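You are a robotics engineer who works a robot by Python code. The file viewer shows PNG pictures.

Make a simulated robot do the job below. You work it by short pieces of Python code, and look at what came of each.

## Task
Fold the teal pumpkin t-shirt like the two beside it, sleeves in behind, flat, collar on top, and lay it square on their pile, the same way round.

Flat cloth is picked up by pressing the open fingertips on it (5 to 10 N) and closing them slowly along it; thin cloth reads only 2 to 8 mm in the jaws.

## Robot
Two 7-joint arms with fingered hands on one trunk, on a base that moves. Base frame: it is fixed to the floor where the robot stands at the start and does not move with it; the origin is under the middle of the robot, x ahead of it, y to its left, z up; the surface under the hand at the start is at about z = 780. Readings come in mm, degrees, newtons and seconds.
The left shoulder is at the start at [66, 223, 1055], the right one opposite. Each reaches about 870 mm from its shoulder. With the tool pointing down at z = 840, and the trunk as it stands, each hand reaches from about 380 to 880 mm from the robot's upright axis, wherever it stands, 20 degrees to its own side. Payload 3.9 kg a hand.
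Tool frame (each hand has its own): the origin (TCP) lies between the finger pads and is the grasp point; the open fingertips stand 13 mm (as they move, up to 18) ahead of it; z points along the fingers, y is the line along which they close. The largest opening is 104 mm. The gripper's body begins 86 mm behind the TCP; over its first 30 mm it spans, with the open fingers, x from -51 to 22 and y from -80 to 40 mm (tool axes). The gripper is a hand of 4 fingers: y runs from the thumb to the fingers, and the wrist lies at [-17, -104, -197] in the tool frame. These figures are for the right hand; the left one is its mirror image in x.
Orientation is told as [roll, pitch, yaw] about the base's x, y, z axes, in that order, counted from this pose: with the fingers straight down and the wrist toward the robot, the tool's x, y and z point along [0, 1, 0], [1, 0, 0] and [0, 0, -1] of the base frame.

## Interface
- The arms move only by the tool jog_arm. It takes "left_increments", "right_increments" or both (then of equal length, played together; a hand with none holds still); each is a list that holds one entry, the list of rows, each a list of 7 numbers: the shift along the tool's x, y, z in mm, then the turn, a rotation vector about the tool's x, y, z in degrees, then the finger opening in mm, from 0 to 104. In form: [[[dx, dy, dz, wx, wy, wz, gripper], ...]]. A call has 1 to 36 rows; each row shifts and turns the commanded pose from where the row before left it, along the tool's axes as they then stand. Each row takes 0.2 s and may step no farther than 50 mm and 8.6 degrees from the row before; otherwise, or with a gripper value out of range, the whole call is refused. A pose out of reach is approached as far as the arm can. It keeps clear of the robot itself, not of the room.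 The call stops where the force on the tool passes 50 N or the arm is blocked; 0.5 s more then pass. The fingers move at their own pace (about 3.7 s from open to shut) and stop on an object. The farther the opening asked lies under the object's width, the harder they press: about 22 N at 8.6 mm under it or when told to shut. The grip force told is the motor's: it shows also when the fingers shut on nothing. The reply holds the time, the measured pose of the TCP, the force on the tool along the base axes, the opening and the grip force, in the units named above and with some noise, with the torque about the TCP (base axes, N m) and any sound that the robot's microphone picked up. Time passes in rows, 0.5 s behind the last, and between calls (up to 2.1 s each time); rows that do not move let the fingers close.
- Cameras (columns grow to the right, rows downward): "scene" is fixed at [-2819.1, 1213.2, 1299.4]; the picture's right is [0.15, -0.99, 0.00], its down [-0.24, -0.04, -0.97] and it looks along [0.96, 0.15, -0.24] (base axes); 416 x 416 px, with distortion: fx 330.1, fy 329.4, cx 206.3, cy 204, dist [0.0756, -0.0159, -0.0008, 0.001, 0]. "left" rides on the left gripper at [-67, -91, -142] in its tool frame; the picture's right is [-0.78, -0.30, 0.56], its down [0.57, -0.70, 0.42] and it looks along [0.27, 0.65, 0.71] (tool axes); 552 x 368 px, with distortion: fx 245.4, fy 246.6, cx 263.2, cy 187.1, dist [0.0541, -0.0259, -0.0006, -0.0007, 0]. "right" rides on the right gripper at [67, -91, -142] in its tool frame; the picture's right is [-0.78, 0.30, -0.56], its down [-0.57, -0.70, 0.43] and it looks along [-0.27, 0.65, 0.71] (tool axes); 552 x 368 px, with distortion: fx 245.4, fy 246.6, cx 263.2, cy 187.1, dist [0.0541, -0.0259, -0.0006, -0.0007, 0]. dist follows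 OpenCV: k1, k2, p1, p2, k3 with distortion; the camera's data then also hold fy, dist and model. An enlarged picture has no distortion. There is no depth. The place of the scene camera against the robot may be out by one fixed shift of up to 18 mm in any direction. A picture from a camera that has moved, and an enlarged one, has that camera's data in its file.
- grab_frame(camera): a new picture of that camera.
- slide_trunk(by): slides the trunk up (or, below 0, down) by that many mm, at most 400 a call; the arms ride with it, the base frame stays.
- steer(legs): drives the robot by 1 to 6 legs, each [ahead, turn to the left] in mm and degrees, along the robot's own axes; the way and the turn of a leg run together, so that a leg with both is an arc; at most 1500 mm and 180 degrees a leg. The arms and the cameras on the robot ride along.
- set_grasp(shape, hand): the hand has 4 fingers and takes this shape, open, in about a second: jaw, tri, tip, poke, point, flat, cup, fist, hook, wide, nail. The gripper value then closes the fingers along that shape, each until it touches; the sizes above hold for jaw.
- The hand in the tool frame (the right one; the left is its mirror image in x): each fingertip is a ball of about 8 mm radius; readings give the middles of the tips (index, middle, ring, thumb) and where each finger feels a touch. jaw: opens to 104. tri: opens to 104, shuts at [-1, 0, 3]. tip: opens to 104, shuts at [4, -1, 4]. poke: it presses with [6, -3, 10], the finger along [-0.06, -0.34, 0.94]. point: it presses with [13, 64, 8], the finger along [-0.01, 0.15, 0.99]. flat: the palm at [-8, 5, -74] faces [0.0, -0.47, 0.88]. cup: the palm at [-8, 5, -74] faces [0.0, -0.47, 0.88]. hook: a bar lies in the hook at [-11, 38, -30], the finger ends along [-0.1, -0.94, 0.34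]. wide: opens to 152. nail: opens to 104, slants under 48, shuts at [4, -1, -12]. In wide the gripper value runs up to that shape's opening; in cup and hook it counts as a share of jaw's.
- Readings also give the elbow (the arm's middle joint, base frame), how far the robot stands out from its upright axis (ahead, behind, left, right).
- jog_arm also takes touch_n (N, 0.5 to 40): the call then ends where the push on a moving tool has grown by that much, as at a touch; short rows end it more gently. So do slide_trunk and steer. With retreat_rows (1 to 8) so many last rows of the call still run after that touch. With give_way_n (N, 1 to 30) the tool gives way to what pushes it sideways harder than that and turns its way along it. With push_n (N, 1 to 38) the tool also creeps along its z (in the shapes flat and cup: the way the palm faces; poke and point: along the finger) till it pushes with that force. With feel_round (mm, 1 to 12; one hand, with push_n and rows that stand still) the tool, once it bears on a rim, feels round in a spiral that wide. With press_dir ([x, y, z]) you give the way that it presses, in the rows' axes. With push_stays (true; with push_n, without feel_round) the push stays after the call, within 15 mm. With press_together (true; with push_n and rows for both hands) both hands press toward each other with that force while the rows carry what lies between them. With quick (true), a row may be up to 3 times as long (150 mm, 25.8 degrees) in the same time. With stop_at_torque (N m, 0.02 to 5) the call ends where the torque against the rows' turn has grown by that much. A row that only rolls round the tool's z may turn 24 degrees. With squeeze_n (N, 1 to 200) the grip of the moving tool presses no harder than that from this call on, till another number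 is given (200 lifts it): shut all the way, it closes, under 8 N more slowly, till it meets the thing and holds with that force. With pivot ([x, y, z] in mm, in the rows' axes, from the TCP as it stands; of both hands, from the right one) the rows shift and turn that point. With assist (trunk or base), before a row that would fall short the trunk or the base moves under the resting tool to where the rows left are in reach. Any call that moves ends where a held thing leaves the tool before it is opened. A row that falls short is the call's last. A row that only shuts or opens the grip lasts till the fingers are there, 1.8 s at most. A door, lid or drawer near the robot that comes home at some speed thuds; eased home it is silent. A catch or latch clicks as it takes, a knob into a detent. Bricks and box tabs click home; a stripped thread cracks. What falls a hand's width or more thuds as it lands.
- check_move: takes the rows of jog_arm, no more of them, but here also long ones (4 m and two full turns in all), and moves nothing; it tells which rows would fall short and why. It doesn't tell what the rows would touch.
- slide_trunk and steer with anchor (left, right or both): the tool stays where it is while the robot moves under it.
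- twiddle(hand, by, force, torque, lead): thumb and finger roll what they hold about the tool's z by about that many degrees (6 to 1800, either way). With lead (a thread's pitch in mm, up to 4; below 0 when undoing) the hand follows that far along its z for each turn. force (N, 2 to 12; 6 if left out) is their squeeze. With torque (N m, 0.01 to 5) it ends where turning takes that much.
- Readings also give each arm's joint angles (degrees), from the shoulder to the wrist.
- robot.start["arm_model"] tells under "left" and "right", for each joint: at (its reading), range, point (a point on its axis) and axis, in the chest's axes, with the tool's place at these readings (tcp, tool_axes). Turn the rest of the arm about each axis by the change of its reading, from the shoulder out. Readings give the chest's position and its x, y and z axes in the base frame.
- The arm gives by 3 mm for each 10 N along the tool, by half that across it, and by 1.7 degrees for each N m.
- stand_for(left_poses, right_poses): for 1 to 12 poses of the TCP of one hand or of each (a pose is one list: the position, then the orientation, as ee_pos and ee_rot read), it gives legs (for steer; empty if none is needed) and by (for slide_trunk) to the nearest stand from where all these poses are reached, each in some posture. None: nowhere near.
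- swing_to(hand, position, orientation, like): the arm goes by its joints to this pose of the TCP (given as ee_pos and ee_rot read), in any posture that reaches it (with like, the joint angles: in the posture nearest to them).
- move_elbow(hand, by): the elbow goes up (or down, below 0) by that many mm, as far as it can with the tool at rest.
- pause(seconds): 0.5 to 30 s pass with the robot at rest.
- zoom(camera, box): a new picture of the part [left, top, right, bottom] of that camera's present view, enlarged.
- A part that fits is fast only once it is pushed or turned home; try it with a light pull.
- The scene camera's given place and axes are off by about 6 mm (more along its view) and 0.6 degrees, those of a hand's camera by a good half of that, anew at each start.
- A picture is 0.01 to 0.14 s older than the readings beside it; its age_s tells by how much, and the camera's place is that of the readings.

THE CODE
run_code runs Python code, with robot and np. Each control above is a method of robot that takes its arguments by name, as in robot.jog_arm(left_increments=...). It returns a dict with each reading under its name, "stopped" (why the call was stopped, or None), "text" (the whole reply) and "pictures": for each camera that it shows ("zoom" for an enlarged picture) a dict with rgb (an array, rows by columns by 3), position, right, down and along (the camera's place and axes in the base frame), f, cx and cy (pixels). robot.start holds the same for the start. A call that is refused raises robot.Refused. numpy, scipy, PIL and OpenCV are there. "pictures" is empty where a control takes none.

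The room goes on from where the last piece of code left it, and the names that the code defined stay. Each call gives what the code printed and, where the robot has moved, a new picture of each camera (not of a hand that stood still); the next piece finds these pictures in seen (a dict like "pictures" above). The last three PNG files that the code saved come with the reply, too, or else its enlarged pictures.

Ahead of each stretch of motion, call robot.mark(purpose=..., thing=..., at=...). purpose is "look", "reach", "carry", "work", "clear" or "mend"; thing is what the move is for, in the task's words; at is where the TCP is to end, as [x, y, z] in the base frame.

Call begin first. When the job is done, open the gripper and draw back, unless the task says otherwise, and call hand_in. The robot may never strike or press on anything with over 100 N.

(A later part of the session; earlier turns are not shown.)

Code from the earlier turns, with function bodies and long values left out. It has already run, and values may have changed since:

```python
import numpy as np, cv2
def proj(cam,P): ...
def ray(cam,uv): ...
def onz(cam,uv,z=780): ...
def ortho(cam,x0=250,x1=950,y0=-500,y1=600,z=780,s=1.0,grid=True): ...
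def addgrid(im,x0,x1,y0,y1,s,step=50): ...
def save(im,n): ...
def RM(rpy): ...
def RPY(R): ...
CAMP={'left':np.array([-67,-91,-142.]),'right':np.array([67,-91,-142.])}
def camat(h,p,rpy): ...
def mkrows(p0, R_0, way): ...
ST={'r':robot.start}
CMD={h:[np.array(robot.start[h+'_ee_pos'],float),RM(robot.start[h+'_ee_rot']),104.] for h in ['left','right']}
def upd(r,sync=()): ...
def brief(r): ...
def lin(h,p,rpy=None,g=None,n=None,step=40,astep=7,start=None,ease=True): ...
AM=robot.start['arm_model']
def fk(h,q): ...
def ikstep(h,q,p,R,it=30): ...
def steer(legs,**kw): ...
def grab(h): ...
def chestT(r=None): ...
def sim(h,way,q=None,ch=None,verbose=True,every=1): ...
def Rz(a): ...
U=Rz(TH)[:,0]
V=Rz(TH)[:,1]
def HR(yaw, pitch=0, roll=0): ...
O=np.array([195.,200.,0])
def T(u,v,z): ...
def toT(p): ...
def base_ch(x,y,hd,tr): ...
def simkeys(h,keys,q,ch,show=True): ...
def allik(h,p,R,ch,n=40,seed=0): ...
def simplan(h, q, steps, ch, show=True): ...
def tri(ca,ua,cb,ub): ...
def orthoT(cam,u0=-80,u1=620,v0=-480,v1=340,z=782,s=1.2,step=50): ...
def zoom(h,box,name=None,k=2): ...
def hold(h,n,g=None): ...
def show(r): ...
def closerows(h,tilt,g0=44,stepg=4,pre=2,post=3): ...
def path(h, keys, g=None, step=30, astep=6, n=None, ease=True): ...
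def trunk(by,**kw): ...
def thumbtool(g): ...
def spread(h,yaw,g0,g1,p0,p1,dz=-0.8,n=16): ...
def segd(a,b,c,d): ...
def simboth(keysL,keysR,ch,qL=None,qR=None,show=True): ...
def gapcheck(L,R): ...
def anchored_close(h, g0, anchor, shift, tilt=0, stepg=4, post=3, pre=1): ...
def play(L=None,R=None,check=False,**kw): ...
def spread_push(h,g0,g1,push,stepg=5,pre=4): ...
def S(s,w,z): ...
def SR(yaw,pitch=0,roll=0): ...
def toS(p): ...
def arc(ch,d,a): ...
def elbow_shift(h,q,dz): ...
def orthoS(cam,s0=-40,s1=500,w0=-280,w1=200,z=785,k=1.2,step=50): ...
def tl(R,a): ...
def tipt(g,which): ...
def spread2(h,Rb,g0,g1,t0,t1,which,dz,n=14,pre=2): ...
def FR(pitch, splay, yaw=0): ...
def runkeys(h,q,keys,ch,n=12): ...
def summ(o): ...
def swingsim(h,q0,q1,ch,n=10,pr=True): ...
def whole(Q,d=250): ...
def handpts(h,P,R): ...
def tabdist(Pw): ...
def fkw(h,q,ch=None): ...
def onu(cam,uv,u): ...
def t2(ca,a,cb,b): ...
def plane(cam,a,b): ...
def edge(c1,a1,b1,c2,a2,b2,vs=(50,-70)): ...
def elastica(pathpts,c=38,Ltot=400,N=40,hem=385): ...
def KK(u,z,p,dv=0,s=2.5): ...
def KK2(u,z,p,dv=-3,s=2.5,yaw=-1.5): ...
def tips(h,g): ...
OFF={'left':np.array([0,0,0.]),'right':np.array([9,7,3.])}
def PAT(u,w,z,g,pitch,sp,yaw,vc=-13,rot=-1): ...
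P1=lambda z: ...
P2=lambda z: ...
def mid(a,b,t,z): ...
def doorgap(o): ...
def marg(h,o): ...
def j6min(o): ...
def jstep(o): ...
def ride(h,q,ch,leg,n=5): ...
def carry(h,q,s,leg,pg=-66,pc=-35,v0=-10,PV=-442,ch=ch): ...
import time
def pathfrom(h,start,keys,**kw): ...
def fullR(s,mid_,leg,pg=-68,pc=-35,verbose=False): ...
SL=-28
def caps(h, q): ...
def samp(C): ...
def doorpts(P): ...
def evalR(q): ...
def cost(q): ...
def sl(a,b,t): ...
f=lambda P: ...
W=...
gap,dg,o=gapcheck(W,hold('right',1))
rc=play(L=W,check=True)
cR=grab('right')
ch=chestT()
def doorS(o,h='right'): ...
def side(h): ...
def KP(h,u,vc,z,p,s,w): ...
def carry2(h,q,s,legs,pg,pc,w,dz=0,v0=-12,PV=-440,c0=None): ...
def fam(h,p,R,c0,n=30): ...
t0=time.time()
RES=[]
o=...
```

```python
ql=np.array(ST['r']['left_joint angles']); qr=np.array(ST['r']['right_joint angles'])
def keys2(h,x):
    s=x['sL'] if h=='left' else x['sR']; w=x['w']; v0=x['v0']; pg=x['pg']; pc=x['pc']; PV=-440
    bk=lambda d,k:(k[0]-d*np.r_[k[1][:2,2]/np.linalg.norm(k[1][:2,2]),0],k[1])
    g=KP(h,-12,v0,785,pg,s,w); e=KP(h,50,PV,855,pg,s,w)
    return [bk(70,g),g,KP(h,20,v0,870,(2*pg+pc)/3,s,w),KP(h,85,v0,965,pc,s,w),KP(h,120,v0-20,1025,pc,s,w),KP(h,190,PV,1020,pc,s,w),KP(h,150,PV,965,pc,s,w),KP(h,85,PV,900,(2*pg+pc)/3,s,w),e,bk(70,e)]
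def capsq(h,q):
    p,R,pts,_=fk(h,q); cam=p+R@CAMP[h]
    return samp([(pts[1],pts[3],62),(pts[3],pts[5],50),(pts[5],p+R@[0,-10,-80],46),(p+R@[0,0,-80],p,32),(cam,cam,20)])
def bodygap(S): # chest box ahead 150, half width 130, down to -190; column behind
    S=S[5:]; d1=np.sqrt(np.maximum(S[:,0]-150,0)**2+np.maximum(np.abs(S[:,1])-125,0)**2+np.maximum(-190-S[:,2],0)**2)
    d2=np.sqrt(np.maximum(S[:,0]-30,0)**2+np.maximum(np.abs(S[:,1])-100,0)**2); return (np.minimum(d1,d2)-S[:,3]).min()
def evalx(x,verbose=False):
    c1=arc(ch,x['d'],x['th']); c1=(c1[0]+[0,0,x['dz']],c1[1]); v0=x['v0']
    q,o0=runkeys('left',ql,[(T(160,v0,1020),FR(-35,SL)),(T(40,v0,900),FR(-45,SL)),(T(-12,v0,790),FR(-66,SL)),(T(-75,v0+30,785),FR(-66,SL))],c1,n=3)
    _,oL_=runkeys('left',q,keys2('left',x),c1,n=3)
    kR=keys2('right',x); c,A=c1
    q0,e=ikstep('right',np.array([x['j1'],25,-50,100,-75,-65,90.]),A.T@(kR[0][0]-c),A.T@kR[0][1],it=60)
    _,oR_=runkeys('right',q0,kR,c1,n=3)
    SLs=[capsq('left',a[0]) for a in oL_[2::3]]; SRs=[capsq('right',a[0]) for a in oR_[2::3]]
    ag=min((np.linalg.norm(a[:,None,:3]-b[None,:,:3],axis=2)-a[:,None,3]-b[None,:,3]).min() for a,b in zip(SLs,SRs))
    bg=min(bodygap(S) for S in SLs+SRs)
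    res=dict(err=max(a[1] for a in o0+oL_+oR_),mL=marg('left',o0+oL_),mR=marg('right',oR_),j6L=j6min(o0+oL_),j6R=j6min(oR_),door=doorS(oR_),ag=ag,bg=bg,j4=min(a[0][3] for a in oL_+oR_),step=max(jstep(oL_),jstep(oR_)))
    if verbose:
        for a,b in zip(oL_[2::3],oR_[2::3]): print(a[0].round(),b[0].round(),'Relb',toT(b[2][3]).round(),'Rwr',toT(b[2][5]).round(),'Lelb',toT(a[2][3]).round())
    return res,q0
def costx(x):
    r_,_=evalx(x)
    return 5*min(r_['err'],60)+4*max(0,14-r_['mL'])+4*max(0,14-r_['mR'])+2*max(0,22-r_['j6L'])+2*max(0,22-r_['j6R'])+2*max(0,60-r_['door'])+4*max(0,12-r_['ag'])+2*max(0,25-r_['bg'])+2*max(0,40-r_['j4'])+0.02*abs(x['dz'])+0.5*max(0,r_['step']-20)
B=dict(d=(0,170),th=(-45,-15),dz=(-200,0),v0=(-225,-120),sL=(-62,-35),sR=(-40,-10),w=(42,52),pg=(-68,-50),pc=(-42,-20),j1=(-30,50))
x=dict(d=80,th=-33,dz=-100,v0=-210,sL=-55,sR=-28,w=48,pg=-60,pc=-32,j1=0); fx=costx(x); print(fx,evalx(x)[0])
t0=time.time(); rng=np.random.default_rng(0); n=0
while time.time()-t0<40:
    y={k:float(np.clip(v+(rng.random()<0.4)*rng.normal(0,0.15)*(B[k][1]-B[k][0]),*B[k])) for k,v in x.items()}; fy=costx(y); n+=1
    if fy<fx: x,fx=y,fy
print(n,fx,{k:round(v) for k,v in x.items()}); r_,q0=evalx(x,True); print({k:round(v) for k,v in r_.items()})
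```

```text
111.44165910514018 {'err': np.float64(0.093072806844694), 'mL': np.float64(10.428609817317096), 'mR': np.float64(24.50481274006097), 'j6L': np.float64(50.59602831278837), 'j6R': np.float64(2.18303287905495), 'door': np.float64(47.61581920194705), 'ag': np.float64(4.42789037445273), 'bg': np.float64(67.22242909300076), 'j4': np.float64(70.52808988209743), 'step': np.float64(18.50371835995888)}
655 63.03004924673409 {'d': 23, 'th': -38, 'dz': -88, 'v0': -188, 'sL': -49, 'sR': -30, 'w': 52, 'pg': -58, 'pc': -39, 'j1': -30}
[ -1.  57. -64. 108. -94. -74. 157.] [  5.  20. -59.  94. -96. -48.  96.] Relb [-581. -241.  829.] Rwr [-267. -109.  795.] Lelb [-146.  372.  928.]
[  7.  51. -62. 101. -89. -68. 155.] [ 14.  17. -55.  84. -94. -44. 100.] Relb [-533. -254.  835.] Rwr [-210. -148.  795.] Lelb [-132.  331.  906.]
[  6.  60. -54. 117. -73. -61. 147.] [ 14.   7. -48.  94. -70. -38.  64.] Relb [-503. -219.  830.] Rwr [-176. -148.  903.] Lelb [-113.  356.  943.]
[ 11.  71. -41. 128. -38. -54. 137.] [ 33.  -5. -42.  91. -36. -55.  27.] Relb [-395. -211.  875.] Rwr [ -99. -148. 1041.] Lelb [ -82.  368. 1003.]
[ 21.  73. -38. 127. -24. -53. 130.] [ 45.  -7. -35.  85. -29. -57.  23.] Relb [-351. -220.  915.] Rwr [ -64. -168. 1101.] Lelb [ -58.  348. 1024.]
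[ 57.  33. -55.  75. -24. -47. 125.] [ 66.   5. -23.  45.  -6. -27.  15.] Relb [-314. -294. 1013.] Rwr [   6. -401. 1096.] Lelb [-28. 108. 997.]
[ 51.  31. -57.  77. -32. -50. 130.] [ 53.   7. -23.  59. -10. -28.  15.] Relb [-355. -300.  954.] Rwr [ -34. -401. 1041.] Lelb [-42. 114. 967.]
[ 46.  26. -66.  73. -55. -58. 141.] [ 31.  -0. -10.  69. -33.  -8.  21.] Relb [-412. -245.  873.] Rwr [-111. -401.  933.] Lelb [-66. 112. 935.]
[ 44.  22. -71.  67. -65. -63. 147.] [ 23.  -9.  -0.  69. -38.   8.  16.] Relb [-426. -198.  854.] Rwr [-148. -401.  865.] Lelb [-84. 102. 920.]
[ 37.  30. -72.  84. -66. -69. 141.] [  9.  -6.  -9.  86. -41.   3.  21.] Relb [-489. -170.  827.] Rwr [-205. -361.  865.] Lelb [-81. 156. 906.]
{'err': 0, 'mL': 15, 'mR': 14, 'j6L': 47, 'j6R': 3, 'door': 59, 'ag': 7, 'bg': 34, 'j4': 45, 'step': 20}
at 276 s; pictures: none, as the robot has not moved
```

```python
xb=dict(x)
x0=dict(x); x0['dz']=0; x0['d']=60; B0=dict(B); B0['dz']=(0,0); B0['w']=(46,55); f0=costx(x0); t0=time.time()
while time.time()-t0<25:
    y={k:float(np.clip(v+(rng.random()<0.4)*rng.normal(0,0.12)*(B0[k][1]-B0[k][0]),*B0[k])) for k,v in x0.items()}; fy=costx(y)
    if fy<f0: x0,f0=y,fy
print(f0,{k:round(v) for k,v in x0.items()}); r_,q0=evalx(x0,True); print({k:round(v) for k,v in r_.items()})
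q=ql.copy()
for t in np.linspace(0,1,9)[1:]:
    c1=arc(ch,x0['d']*t,x0['th']*t); o=sim('left',[tuple(CMD['left'])],q=q,ch=c1,verbose=False); q=o[-1][0]
print('anchored',q.round(),o[-1][1])
q,o=runkeys('left',q,[(T(200,x0['v0'],1020),FR(-35,SL)),(T(40,x0['v0'],900),FR(-45,SL)),(T(-12,x0['v0'],790),FR(-66,SL))],c1,n=6); print(summ(o),q.round())
```

```text
59.80634646959384 {'d': 115, 'th': -37, 'dz': 0, 'v0': -202, 'sL': -47, 'sR': -28, 'w': 54, 'pg': -60, 'pc': -42, 'j1': -30}
[  -2.   43.  -75.   90. -103.  -86.  158.] [  -2.   30.  -63.   89. -111.  -57.  118.] Relb [-548. -283.  930.] Rwr [-272. -135.  790.] Lelb [-109.  315.  963.]
[  4.  38. -72.  85. -99. -80. 157.] [   6.   26.  -60.   82. -108.  -53.  121.] Relb [-503. -292.  926.] Rwr [-213. -172.  790.] Lelb [-94. 279. 951.]
[  3.  49. -67. 107. -88. -72. 149.] [  2.  22. -52.  97. -92. -39.  93.] Relb [-506. -271.  919.] Rwr [-179. -172.  896.] Lelb [-68. 316. 986.]
[  5.  62. -55. 126. -62. -63. 140.] [ 11.   6. -48. 104. -50. -45.  38.] Relb [-421. -234.  914.] Rwr [-105. -172. 1033.] Lelb [ -36.  344. 1038.]
[ 11.  63. -49. 130. -48. -61. 132.] [ 21.   3. -44. 103. -39. -51.  30.] Relb [-369. -248.  931.] Rwr [ -70. -192. 1093.] Lelb [ -12.  330. 1052.]
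[ 43.  29. -57.  85. -41. -56. 128.] [ 39.  14. -28.  77. -15. -28.  25.] Relb [-326. -340.  993.] Rwr [  -0. -410. 1088.] Lelb [  21.  113. 1019.]
[ 39.  26. -61.  83. -49. -59. 134.] [ 29.  15. -26.  81. -20. -23.  26.] Relb [-367. -324.  961.] Rwr [ -40. -410. 1033.] Lelb [  1. 113. 997.]
[ 36.  19. -71.  72. -67. -67. 144.] [ 11.  -1.  -9.  80. -39.   5.  24.] Relb [-403. -222.  916.] Rwr [-114. -410.  926.] Lelb [-28.  98. 975.]
[ 35.  13. -77.  60. -75. -73. 150.] [  6.  -8.  -1.  75. -37.  21.  16.] Relb [-408. -187.  913.] Rwr [-151. -410.  860.] Lelb [-53.  78. 964.]
[ 28.  20. -79.  75. -77. -79. 144.] [ -8.  -7.  -6.  89. -41.  21.  19.] Relb [-465. -146.  907.] Rwr [-210. -373.  860.] Lelb [-53. 128. 951.]
{'err': 0, 'mL': 14, 'mR': 15, 'j6L': 56, 'j6R': 5, 'door': 49, 'ag': 12, 'bg': 27, 'j4': 60, 'step': 24}
anchored [-33.  45. -13. 144. -34. -56.  90.] 82.66747129392988
err 0 j1 -25 j2min 19 j4 74..142 j6 -86..-60 j7 86..135 elb y 391..566 z 914 [  4.  19. -67.  74. -98. -86. 135.]
at 276 s; pictures: none, as the robot has not moved
```

```python
X=dict(x0)
for fr in (0.5,0.6):
    cA=arc(ch,X['d']*fr,X['th']*fr); pA,RA=fkw('left',ql,cA); q=ql.copy(); oo=[]
    for t in np.linspace(0,1,7)[1:]:
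        c1=arc(cA,X['d']*(1-fr)*t,X['th']*(1-fr)*t); o=sim('left',[(pA,RA,0)],q=q,ch=c1,verbose=False); q=o[-1][0]; oo+=o
    print(fr,toT(pA).round(),'anchored',q.round(),summ(oo),'base',toT(c1[0]).round())
    q,o=runkeys('left',q,[(T(200,X['v0'],1020),FR(-35,SL)),(T(40,X['v0'],900),FR(-45,SL)),(T(-12,X['v0'],790),FR(-66,SL))],c1,n=6); print('  ',summ(o),q.round())
    SR_=capsq('right',qr); print('   right door',doorpts(np.c_[SR_[:,:3]@c1[1].T+c1[0],SR_[:,3]]).round(),'arm gap',min((np.linalg.norm(a[:,None,:3]-SR_[None,:,:3],axis=2)-a[:,None,3]-SR_[None,:,3]).min() for a in [capsq('left',k[0]) for k in oo+o]).round())
```

```text
0.5 [ 113. -214. 1034.] anchored [ 10.  37. -36. 131. -23. -61.  81.] err 0 j1 10 j2min 24 j4 111..131 j6 -61..-54 j7 78..81 elb y 441..450 z 961 base [-400.   36. 1195.]
   err 0 j1 0 j2min 19 j4 74..130 j6 -86..-62 j7 82..135 elb y 391..445 z 914 [  4.  19. -66.  74. -98. -86. 135.]
   right door 102.0 arm gap 100.0
0.6 [ 105. -254. 1034.] anchored [ 15.  34. -39. 127. -21. -60.  80.] err 0 j1 15 j2min 23 j4 110..127 j6 -60..-54 j7 78..80 elb y 417..420 z 961 base [-400.   36. 1195.]
   err 0 j1 0 j2min 19 j4 74..126 j6 -86..-61 j7 81..135 elb y 391..433 z 914 [  4.  19. -66.  74. -98. -86. 135.]
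   right door 102.0 arm gap 99.0
at 276 s; pictures: none, as the robot has not moved
```

```python
robot.mark(purpose='carry',thing="folded teal t-shirt",at=T(113,-214,1034).round().tolist())
r=steer([[58,-18.5]])
if not r['stopped']:
    r=steer([[57,-18.5]],anchor='left')
print(r['left_joint angles'],r['right_joint angles'],toT(CMD['left'][0]).round(),toT(np.array(r['chest position'])).round())
Zs=zoom('scene',[356,125,416,185],'zs.png')
```

```text
t 278.3 stopped None
  left [328.0, -4.7, 1034.1] [-27.9, -35.1, -13.4] F [-0.3, -0.3, 0.3] open 6.9 grip 21.9 elb [57.9, 438.9, 977.0]
  right [285.3, 58.6, 1264.0] [11.6, -2.2, -34.0] F [-0.1, -0.5, 0.0] open 49.8 grip 0.0 elb [-91.3, -171.0, 1426.0]
  base [-257.1, 221.6, -12.9] [660.0, 240.0, 350.0, 410.0]
t 282.3 stopped None
  left [328.8, -2.8, 1034.2] [-27.8, -35.1, -13.4] F [0.0, -0.1, 0.3] open 6.9 grip 22.1 elb [113.9, 448.0, 961.1]
  right [259.7, -126.5, 1264.5] [11.6, -2.2, -52.6] F [0.0, -0.5, -0.5] open 49.8 grip 0.0 elb [-168.1, -226.9, 1424.1]
  base [-205.3, 200.9, -31.3] [630.0, 240.0, 460.0, 410.0]
[9.2, 36.8, -35.4, 131.3, -22.4, -61.0, 79.6] [132.0, 61.8, -96.4, 111.9, 92.0, -76.4, 101.0] [ 114. -214. 1034.] [-400.   35. 1195.]
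at 283 s; pictures: scene, right, left, zs.png
```

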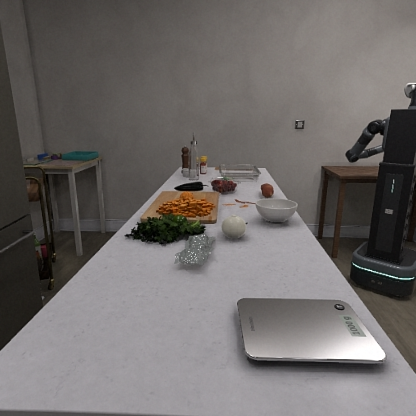

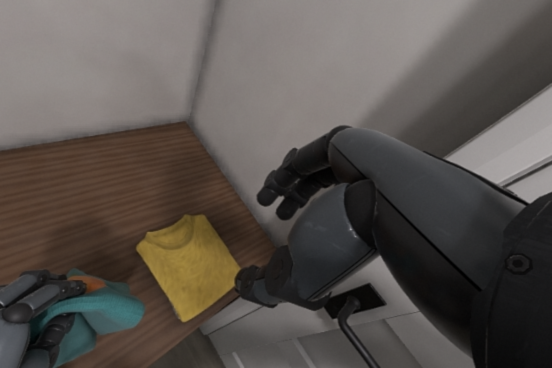

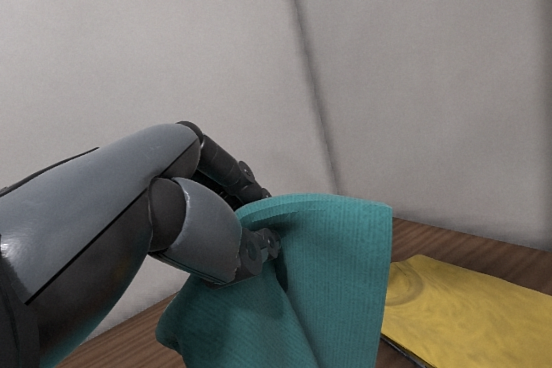

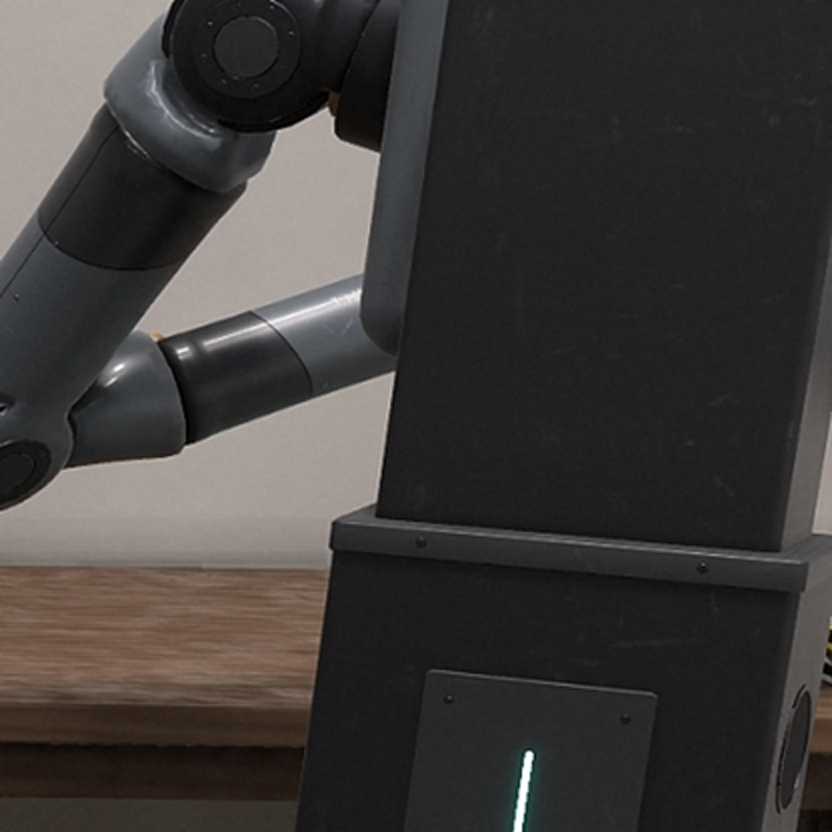

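```python
ch=chestT(); cR=grab('right'); cRpile=cR
Zp=zoom('right',[115,200,265,330],None); ZpP=Zp
save(orthoT(Zp,-20,290,-570,-300,815,3,step=20),'p.png')
Zh=zoom('right',[300,265,450,368],'zh.png'); Zt=zoom('right',[0,250,170,368],'zt.png')
print(toT(cR['position']).round())
```

```text
[  15. -229. 1413.]
at 284 s; pictures: p.png, zh.png, zt.png
```

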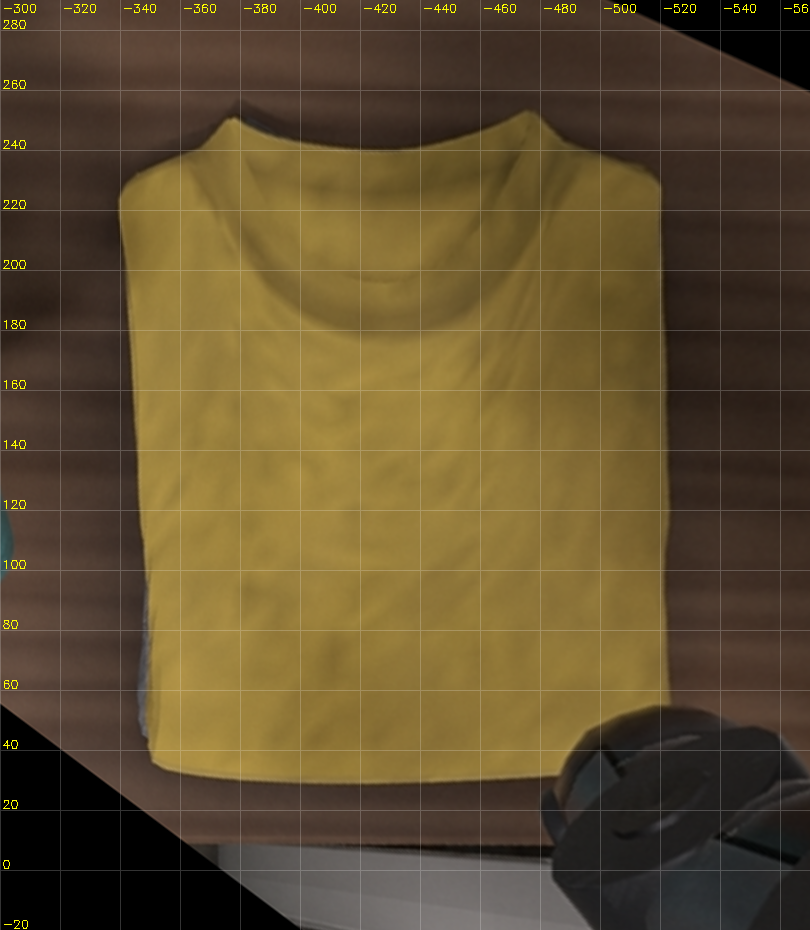

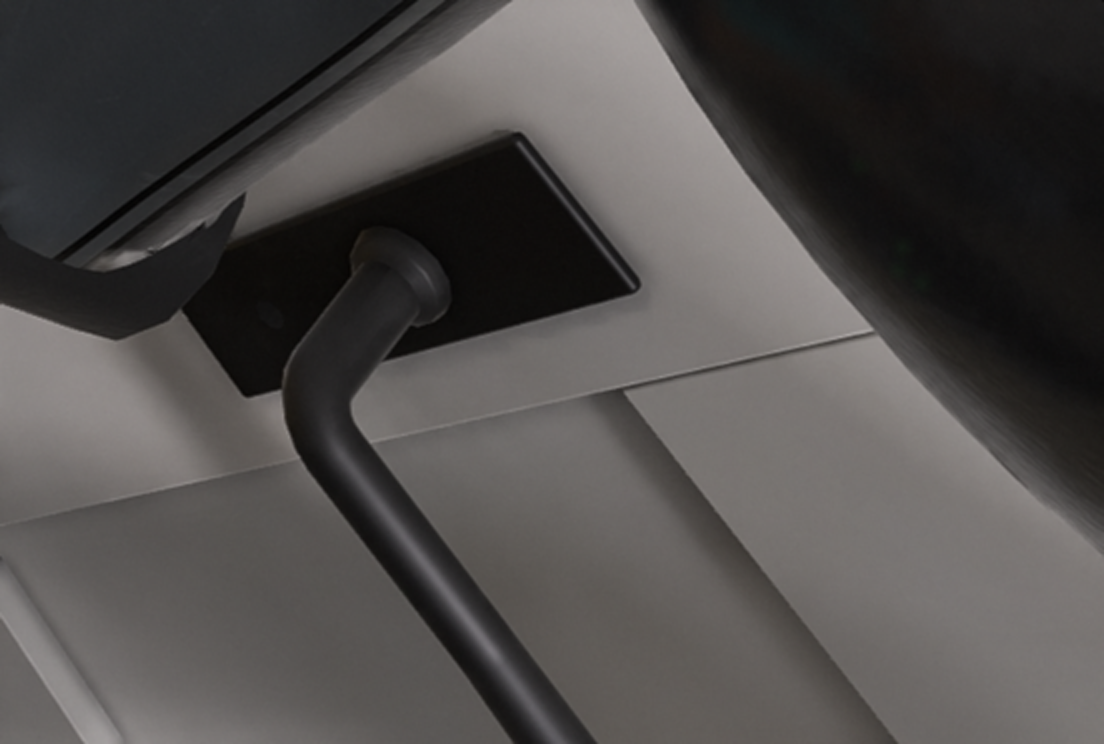

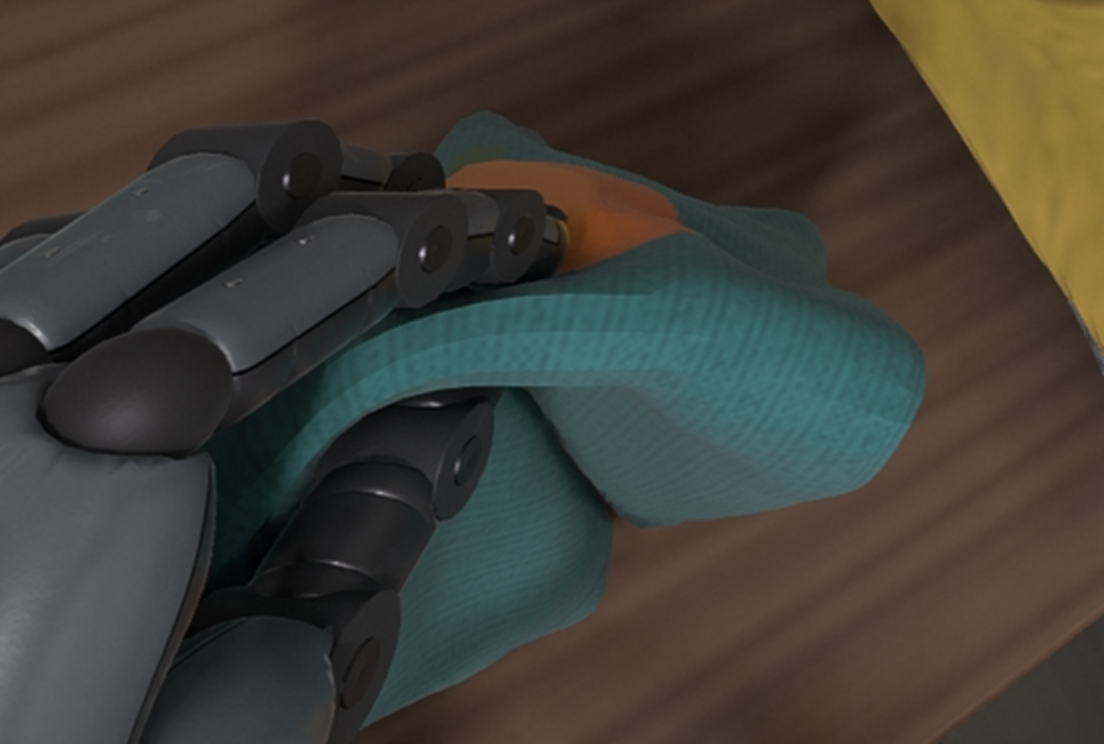

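```python
def onv(cam,uv,v):
    r=ray(cam,uv); t=(v-(cam['position']-O)@V)/(r@V); return cam['position']+r*t[:,None]
print('rose',f(onv(Zh,np.array([(400,275)])/2,-565)),'lever at z1025',f(onz(Zh,np.array([(315,405),(550,735)])/2,1025)))
V0=-200
W=path('left',[(T(215,V0-4,1025),FR(-35,SL,-6)),(T(275,V0,990),FR(-35,SL)),(T(240,V0,935),FR(-42,SL)),(T(175,V0,875),FR(-55,SL)),(T(110,V0,835),FR(-64,SL)),(T(40,V0,815),FR(-67,SL))],g=0,n=30)
gap,dg,o=gapcheck(W,hold('right',1)); print(summ(o['left']))
def lowest(h,W):
    sx=1 if h=='right' else -1
    pts=np.array([[0,-12,3,8],[0,-25,-15,13],[0,-45,-45,16],[0,-60,-70,22],[0,-80,-100,5],[67*sx,-91,-142,20],[-17*sx,-104,-197,50]],float); m=[]
    for p,R,g in W:
        t=np.array([toT(x) for x in p+pts[:,:3]@R.T]); m.append((np.hypot(np.maximum(-2-t[:,0],0),np.maximum(t[:,2]-778,0))-pts[:,3]).min())
    return np.round(m)
print(lowest('left',W))
rc=play(L=W,check=True)
```

```text
rose [[-123.0, -565.0, 1033.0]] lever at z1025 [[-128.0, -525.0, 1025.0], [-209.0, -523.0, 1025.0]]
left err 0 q [   0.   20.  -54.   79. -104.  -76.  135.] elb [ 26. 408. 916.] ymin 407 zmin 916
right err 0 q [132.  62. -96. 112.  92. -76. 101.] elb [-168. -228. 1424.] ymin -228 zmin 1424
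arm gap 160  door gap 100
err 0 j1 0 j2min 20 j4 79..130 j6 -76..-51 j7 80..135 elb y 407..446 z 916
[239. 239. 239. 238. 237. 235. 232. 228. 221. 212. 201. 188. 171. 154.
 137. 120. 104.  87.  71.  54.  42.  31.  20.  10.   3.  -2.  -5.  -1.
  -2.   0.]
every row is in reach
left fingertips at the last pose, as now bent (base frame): [[258.0, -4.0, 825.0], [264.0, 14.0, 823.0], [263.0, 33.0, 811.0], [251.0, 4.0, 810.0]]
at 284 s; pictures: scene
```

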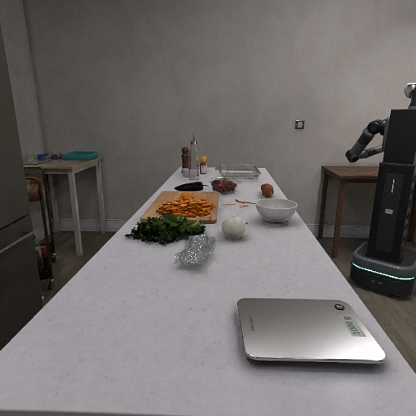

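```python
W=path('left',[(T(215,V0-4,1025),FR(-35,SL,-6)),(T(275,V0,990),FR(-35,SL)),(T(240,V0,935),FR(-40,SL)),(T(175,V0,882),FR(-48,SL)),(T(110,V0,848),FR(-54,SL)),(T(40,V0,828),FR(-58,SL))],g=0,n=30)
print(lowest('left',W)); gap,dg,o=gapcheck(W,hold('right',1))
robot.mark(purpose='mend',thing="folded teal t-shirt, set down for a two-handed grip",at=W[-1][0].round().tolist())
r=play(L=W)
Zt=zoom('right',[0,225,200,368],'zt.png'); cL=grab('left'); save(cv2.resize(cL['rgb'],None,fx=2,fy=2,interpolation=cv2.INTER_CUBIC),'l.png')
save(orthoT(Zt,-40,320,-360,-60,800,2.4,step=20),'p.png')
```

```text
[239. 239. 239. 238. 237. 236. 233. 228. 222. 214. 203. 190. 174. 157.
 141. 126. 112. 100.  88.  76.  65.  54.  45.  37.  31.  25.  22.  22.
  20.  20.]
left err 0 q [ -3.  22. -53.  88. -95. -70. 129.] elb [ 18. 422. 918.] ymin 406 zmin 918
right err 0 q [132.  62. -96. 112.  92. -76. 101.] elb [-168. -228. 1424.] ymin -228 zmin 1424
arm gap 160  door gap 100
t 290.1 stopped None
  left [253.5, 5.5, 828.1] [-27.8, -57.9, 5.3] F [0.6, 0.1, 0.8] open 5.0 grip 21.7 elb [17.0, 422.0, 916.9]
  right [259.6, -126.1, 1264.4] [11.6, -2.2, -52.6] F [0.1, -0.1, -0.2] open 49.8 grip 0.1 elb [-168.1, -226.9, 1424.1]
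at 291 s; pictures: scene, left, zt.png, l.png, p.png
```

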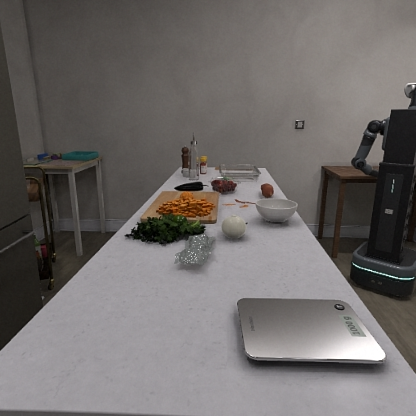

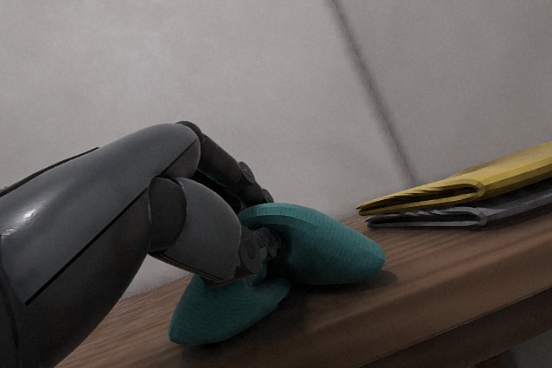

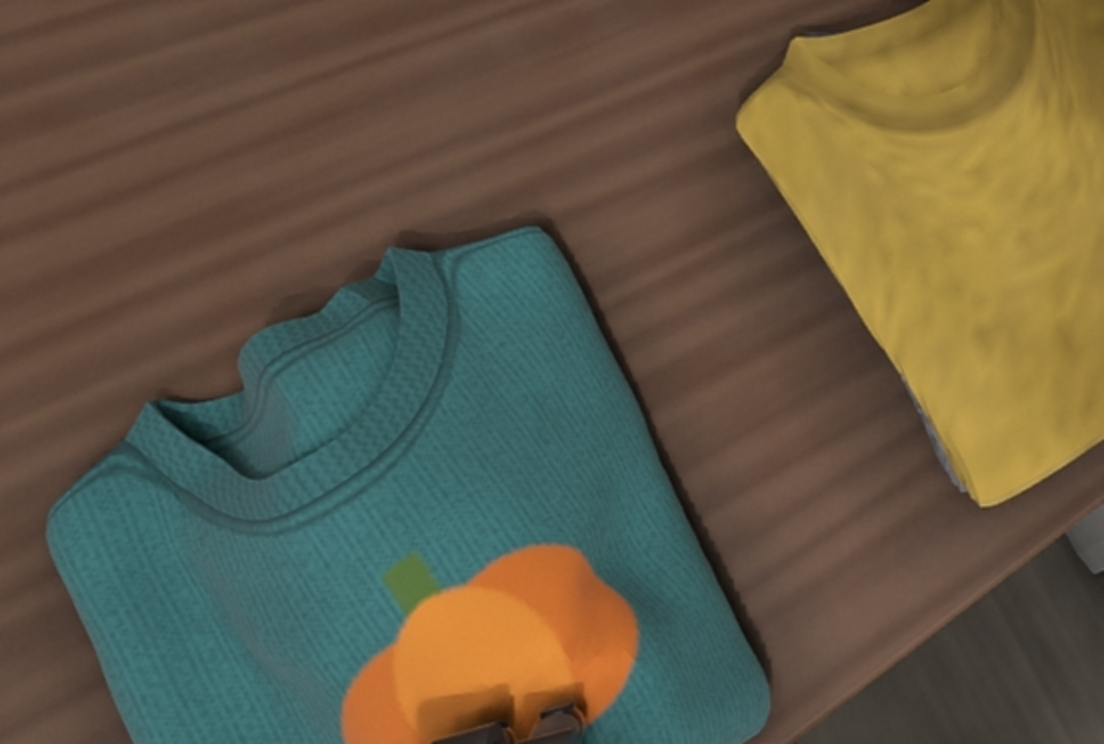

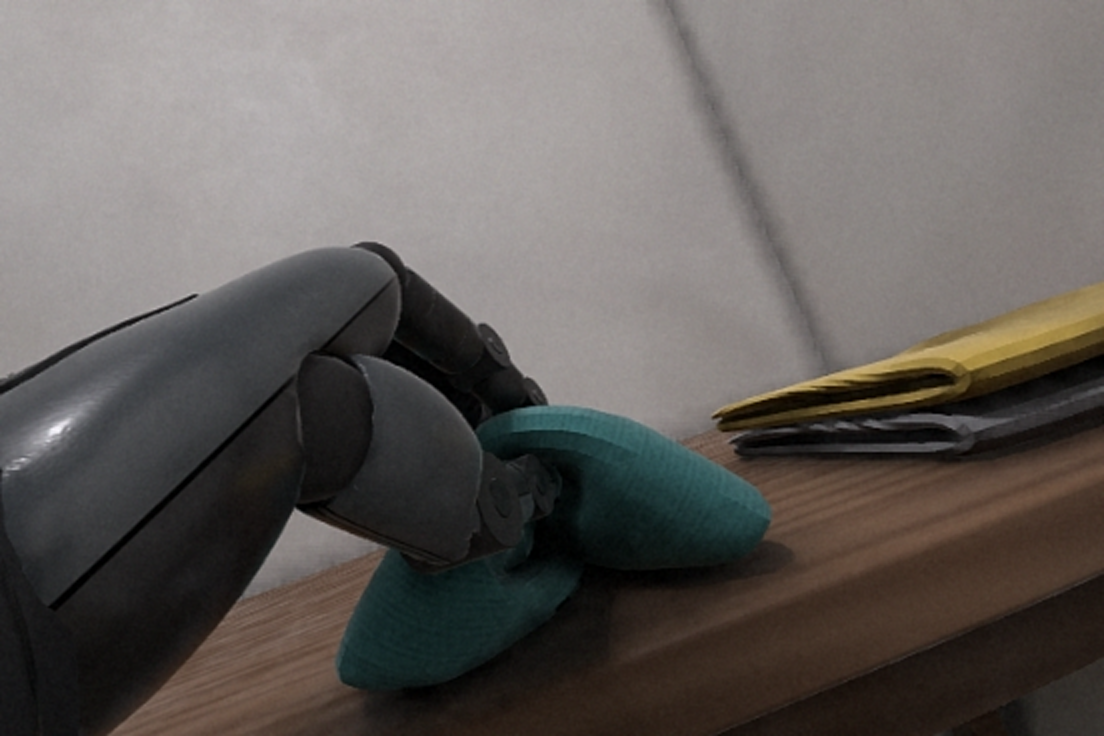

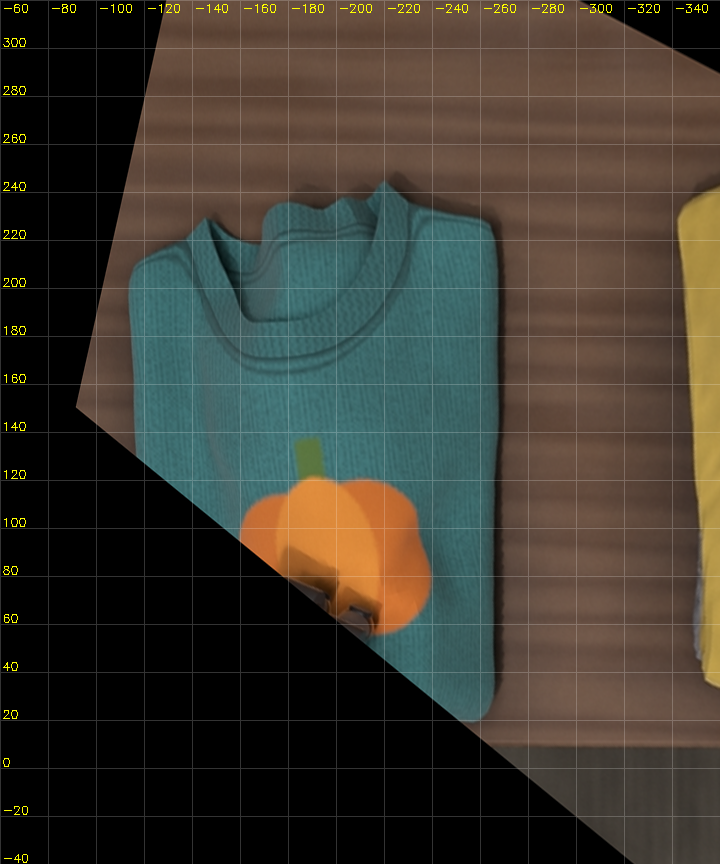

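```python
W=path('left',[(T(8,V0,814),FR(-62,SL,-1.5)),(T(-12,V0,795),FR(-68,SL,-3)),(T(-14,V0,786),FR(-70,SL,-3))],g=0,n=8)
print(lowest('left',W)); gap,dg,o=gapcheck(W,hold('right',1))
robot.mark(purpose='mend',thing="folded teal t-shirt, set down for a two-handed grip",at=W[-1][0].round().tolist())
r=play(L=W,touch_n=6)
Zt=zoom('right',[0,225,200,368],'zt.png'); Za=zoom('left',[110,150,430,368],'l.png')
save(orthoT(Zt,-40,320,-360,-60,800,2.4,step=20),'p.png')
```

```text
[20. 16. 12. 11.  9.  6.  5.  6.]
left err 0 q [  -0.   18.  -60.   72. -109.  -82.  139.] elb [ 14. 398. 911.] ymin 398 zmin 911
right err 0 q [132.  62. -96. 112.  92. -76. 101.] elb [-168. -227. 1424.] ymin -227 zmin 1424
arm gap 307  door gap 100
t 295.0 stopped stopped in row 8 (left hand): the force on the tool changed by as much as was asked; the commanded pose now lies on the row's line, as far along as the tool got
  left [200.8, 0.2, 796.1] [-28.5, -68.8, 2.7] F [0.9, 0.6, 4.1] open 5.0 grip 21.4 elb [15.0, 404.9, 913.1]
  right [259.3, -126.0, 1264.5] [11.6, -2.2, -52.6] F [-0.1, -0.3, -0.4] open 49.8 grip 0.2 elb [-168.1, -226.9, 1424.1]
at 295 s; pictures: scene, left, zt.png, l.png, p.png
```

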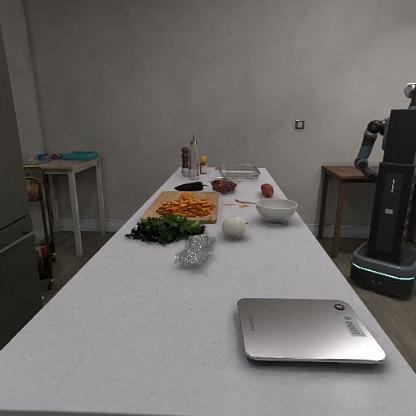

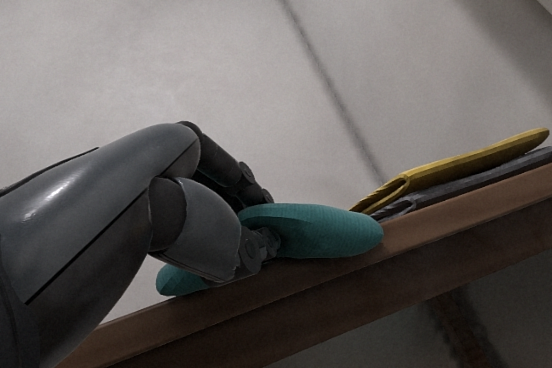

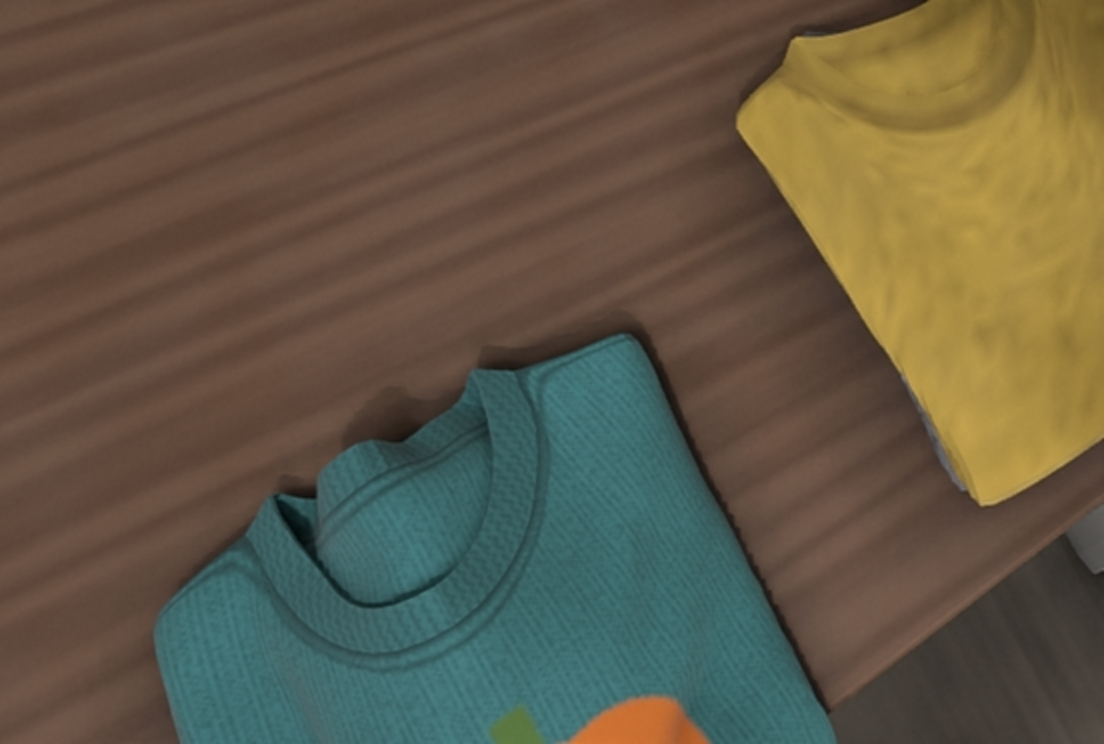

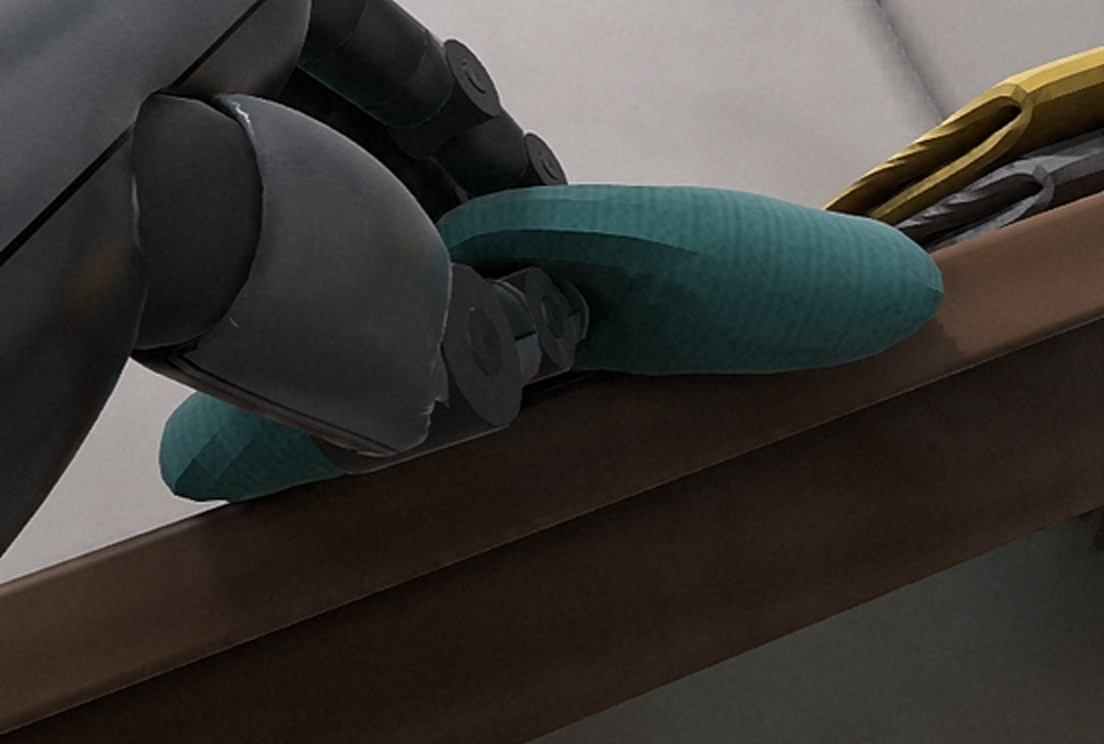

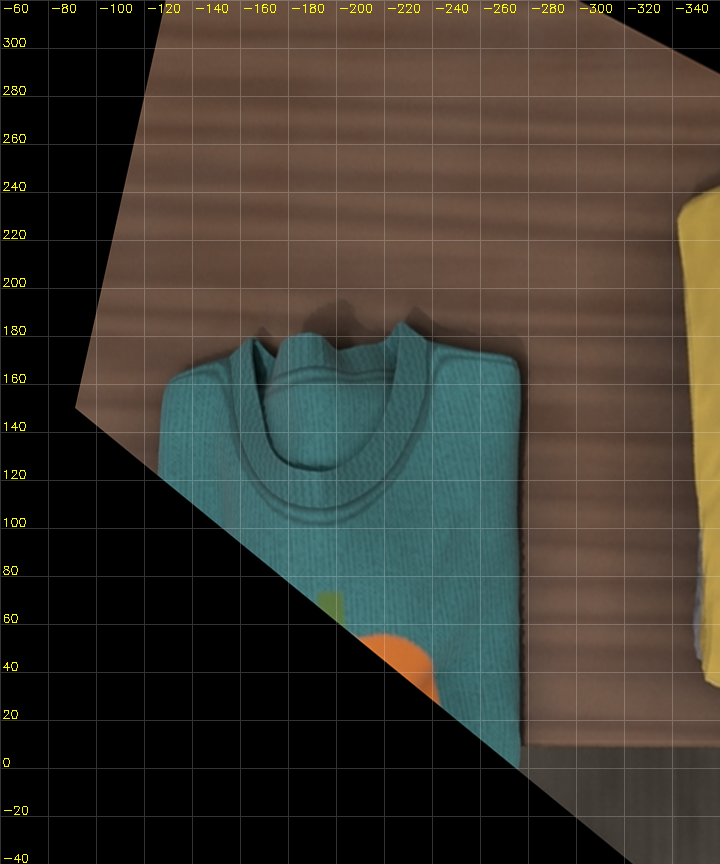

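```python
ch=chestT(); ql=np.array(ST['r']['left_joint angles']); qr=np.array(ST['r']['right_joint angles'])
X['v0']=-202; X['sL']=-47; X['sR']=-28; X['w']=54; X['pg']=-60; X['pc']=-40
kL=keys2('left',X); kR=keys2('right',X)
PRL=(kL[0][0]+[0,0,5]-10*U,kL[0][1]); PRR=(kR[0][0]+[0,0,5]-10*U,kR[0][1])
c,A=ch
def gapq(QL,QR): 
    return min((np.linalg.norm(a[:,None,:3]-b[None,:,:3],axis=2)-a[:,None,3]-b[None,:,3]).min() for a,b in [(capsq('left',x),capsq('right',y)) for x,y in zip(QL,QR)])
def doorq(Q): return min(doorpts(np.c_[S[:,:3]@A.T+c,S[:,3]]) for S in [capsq('right',q) for q in Q])
p,R,_=CMD['left']; bk=np.r_[R[:2,2]/np.linalg.norm(R[:2,2]),0]
WL=[(p+[0,0,-2*i],R,g) for i,g in enumerate((14,26,38,48))]
WL+=pathfrom('left',WL[-1],[(WL[-1][0]-45*bk,R),PRL],g=66,n=10)
oL=sim('left',WL,verbose=False); print(summ(oL),oL[-1][0].round()); qLp=oL[-1][0]
for j1 in (-30,0,25):
    qT,e=ikstep('right',np.array([j1,25,-50,100,-75,-65,90.]),A.T@(PRR[0]-c),A.T@PRR[1],it=80)
    Q=[qr+(qT-qr)*t for t in np.linspace(0,1,21)]
    Ps=np.array([fkw('right',q)[0] for q in Q]); a,b=Ps[0],Ps[-1]; e=(b-a)/np.linalg.norm(b-a); dev=np.linalg.norm((Ps-a)-np.outer((Ps-a)@e,e),axis=1).max()
    print(qT.round(),'door %.0f'%doorq(Q),'gap %.0f'%gapq([qLp]*21,Q),'dev %.0f'%dev,'tab %.0f'%min(tabdist(handpts('right',*fkw('right',q))) for q in Q),[toT(p).round().astype(int).tolist() for p in Ps[::4]])
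for keys in ([(T(-40,-300,1000),FR(-15,-15,-25)),(T(-80,-250,870),FR(-45,-25,-8)),PRR],[(T(-20,-290,1050),FR(-40,-15,-20)),(T(-80,-250,880),FR(-55,-20,-5)),PRR]):
    W=path('right',keys,g=66,step=30); o=sim('right',W,verbose=False); Q=[a[0] for a in o]
    print(len(W),summ(o),Q[-1].round(),'door %.0f'%doorq(Q),'gap %.0f'%gapq([qLp]*len(Q),Q))
```

```text
err 0 j1 -10 j2min 18 j4 74..91 j6 -84..-80 j7 138..157 elb y 402..514 z 912 [ -10.   40.  -67.   91. -110.  -81.  157.]
[  -3.   31.  -63.   91. -112.  -58.  118.] door 35 gap 27 dev 197 tab 26 [[34, -331, 1266], [115, -399, 1181], [144, -416, 1079], [114, -390, 975], [36, -323, 878], [-73, -212, 793]]
[   2.   33.  -69.   91. -106.  -63.  116.] door 34 gap 28 dev 204 tab 25 [[34, -331, 1266], [109, -407, 1179], [136, -430, 1074], [108, -404, 966], [33, -330, 869], [-73, -212, 793]]
[   7.   34.  -75.   91. -101.  -67.  115.] door 34 gap 28 dev 210 tab 20 [[34, -331, 1266], [104, -413, 1178], [129, -442, 1070], [103, -415, 959], [31, -337, 862], [-73, -212, 793]]
21 err 8 j1 61 j2min 18 j4 94..142 j6 -115..-70 j7 101..137 elb y -258..-191 z 1049 [  61.   18. -140.   94.  -40. -115.  132.] door 57 gap 27
21 err 1 j1 61 j2min 18 j4 94..143 j6 -115..-72 j7 103..141 elb y -251..-191 z 1049 [  61.   18. -140.   94.  -40. -115.  132.] door 54 gap 28
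at 295 s; pictures: none, as the robot has not moved
```

```python
qT,e=ikstep('right',np.array([-30,25,-50,100,-75,-65,90.]),A.T@(PRR[0]-c),A.T@PRR[1],it=80)
rng=np.random.default_rng(3); out=[]; t0=time.time()
while time.time()-t0<15:
    m=(rng.uniform(-60,80),rng.uniform(-330,-220),rng.uniform(920,1050),rng.uniform(-50,-10),rng.uniform(-35,-10))
    k=(T(*m[:3]),FR(m[3],m[4]))
    qm,o=runkeys('right',qT,[(T(-95,-225,850),FR(-52,-28)),k],ch,n=4)
    if o[-1][1]>1 or marg('right',o)<8: continue
    Q=[qr+(qm-qr)*t for t in np.linspace(0,1,11)]; Ps=np.array([fkw('right',q)[0] for q in Q]); a,b=Ps[0],Ps[-1]; e=(b-a)/np.linalg.norm(b-a); dev=np.linalg.norm((Ps-a)-np.outer((Ps-a)@e,e),axis=1).max()
    dg=doorq(Q); ag=gapq([qLp]*11,Q); ln=np.linalg.norm(np.diff(Ps,axis=0),axis=1).sum()+np.linalg.norm(b-PRR[0])
    out.append((min(dg,70)+min(ag,40)-0.05*ln-0.05*dev,np.round(m),qm.round(),round(dg),round(ag),round(dev),round(ln),round(Ps[:,2].min())))
out.sort(key=lambda x:-x[0]); print(len(out))
for o_ in out[:8]: print(o_[1:])
```

```text
1073
(array([  69., -234., 1033.,  -11.,  -16.]), array([ 34.,   0., -40., 114.,  -4., -94.,  12.]), 69, 218, 89, 644, 1033)
(array([  50., -221., 1017.,  -11.,  -23.]), array([ 26.,  -4., -45., 115., -18., -92.,   7.]), 72, 184, 94, 664, 1017)
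(array([  66., -234., 1034.,  -11.,  -24.]), array([ 31.,  -5., -42., 112., -15., -93.,   6.]), 77, 193, 98, 662, 1034)
(array([  65., -259., 1002.,  -12.,  -32.]), array([ 26.,  -2., -45., 109., -23., -86.,   4.]), 69, 193, 106, 652, 1002)
(array([  74., -231., 1014.,  -14.,  -29.]), array([ 25.,  -6., -45., 109., -25., -85.,   6.]), 73, 177, 100, 675, 1014)
(array([  79., -224., 1025.,  -13.,  -29.]), array([ 27.,  -9., -45., 107., -26., -87.,   4.]), 80, 170, 100, 685, 1025)
(array([  54., -224., 1023.,  -14.,  -29.]), array([ 23.,  -7., -47., 113., -27., -88.,   4.]), 71, 170, 101, 689, 1023)
(array([  71., -234., 1008.,  -15.,  -23.]), array([ 27.,  -1., -45., 112., -16., -85.,  11.]), 67, 199, 93, 656, 1008)
at 295 s; pictures: none, as the robot has not moved
```

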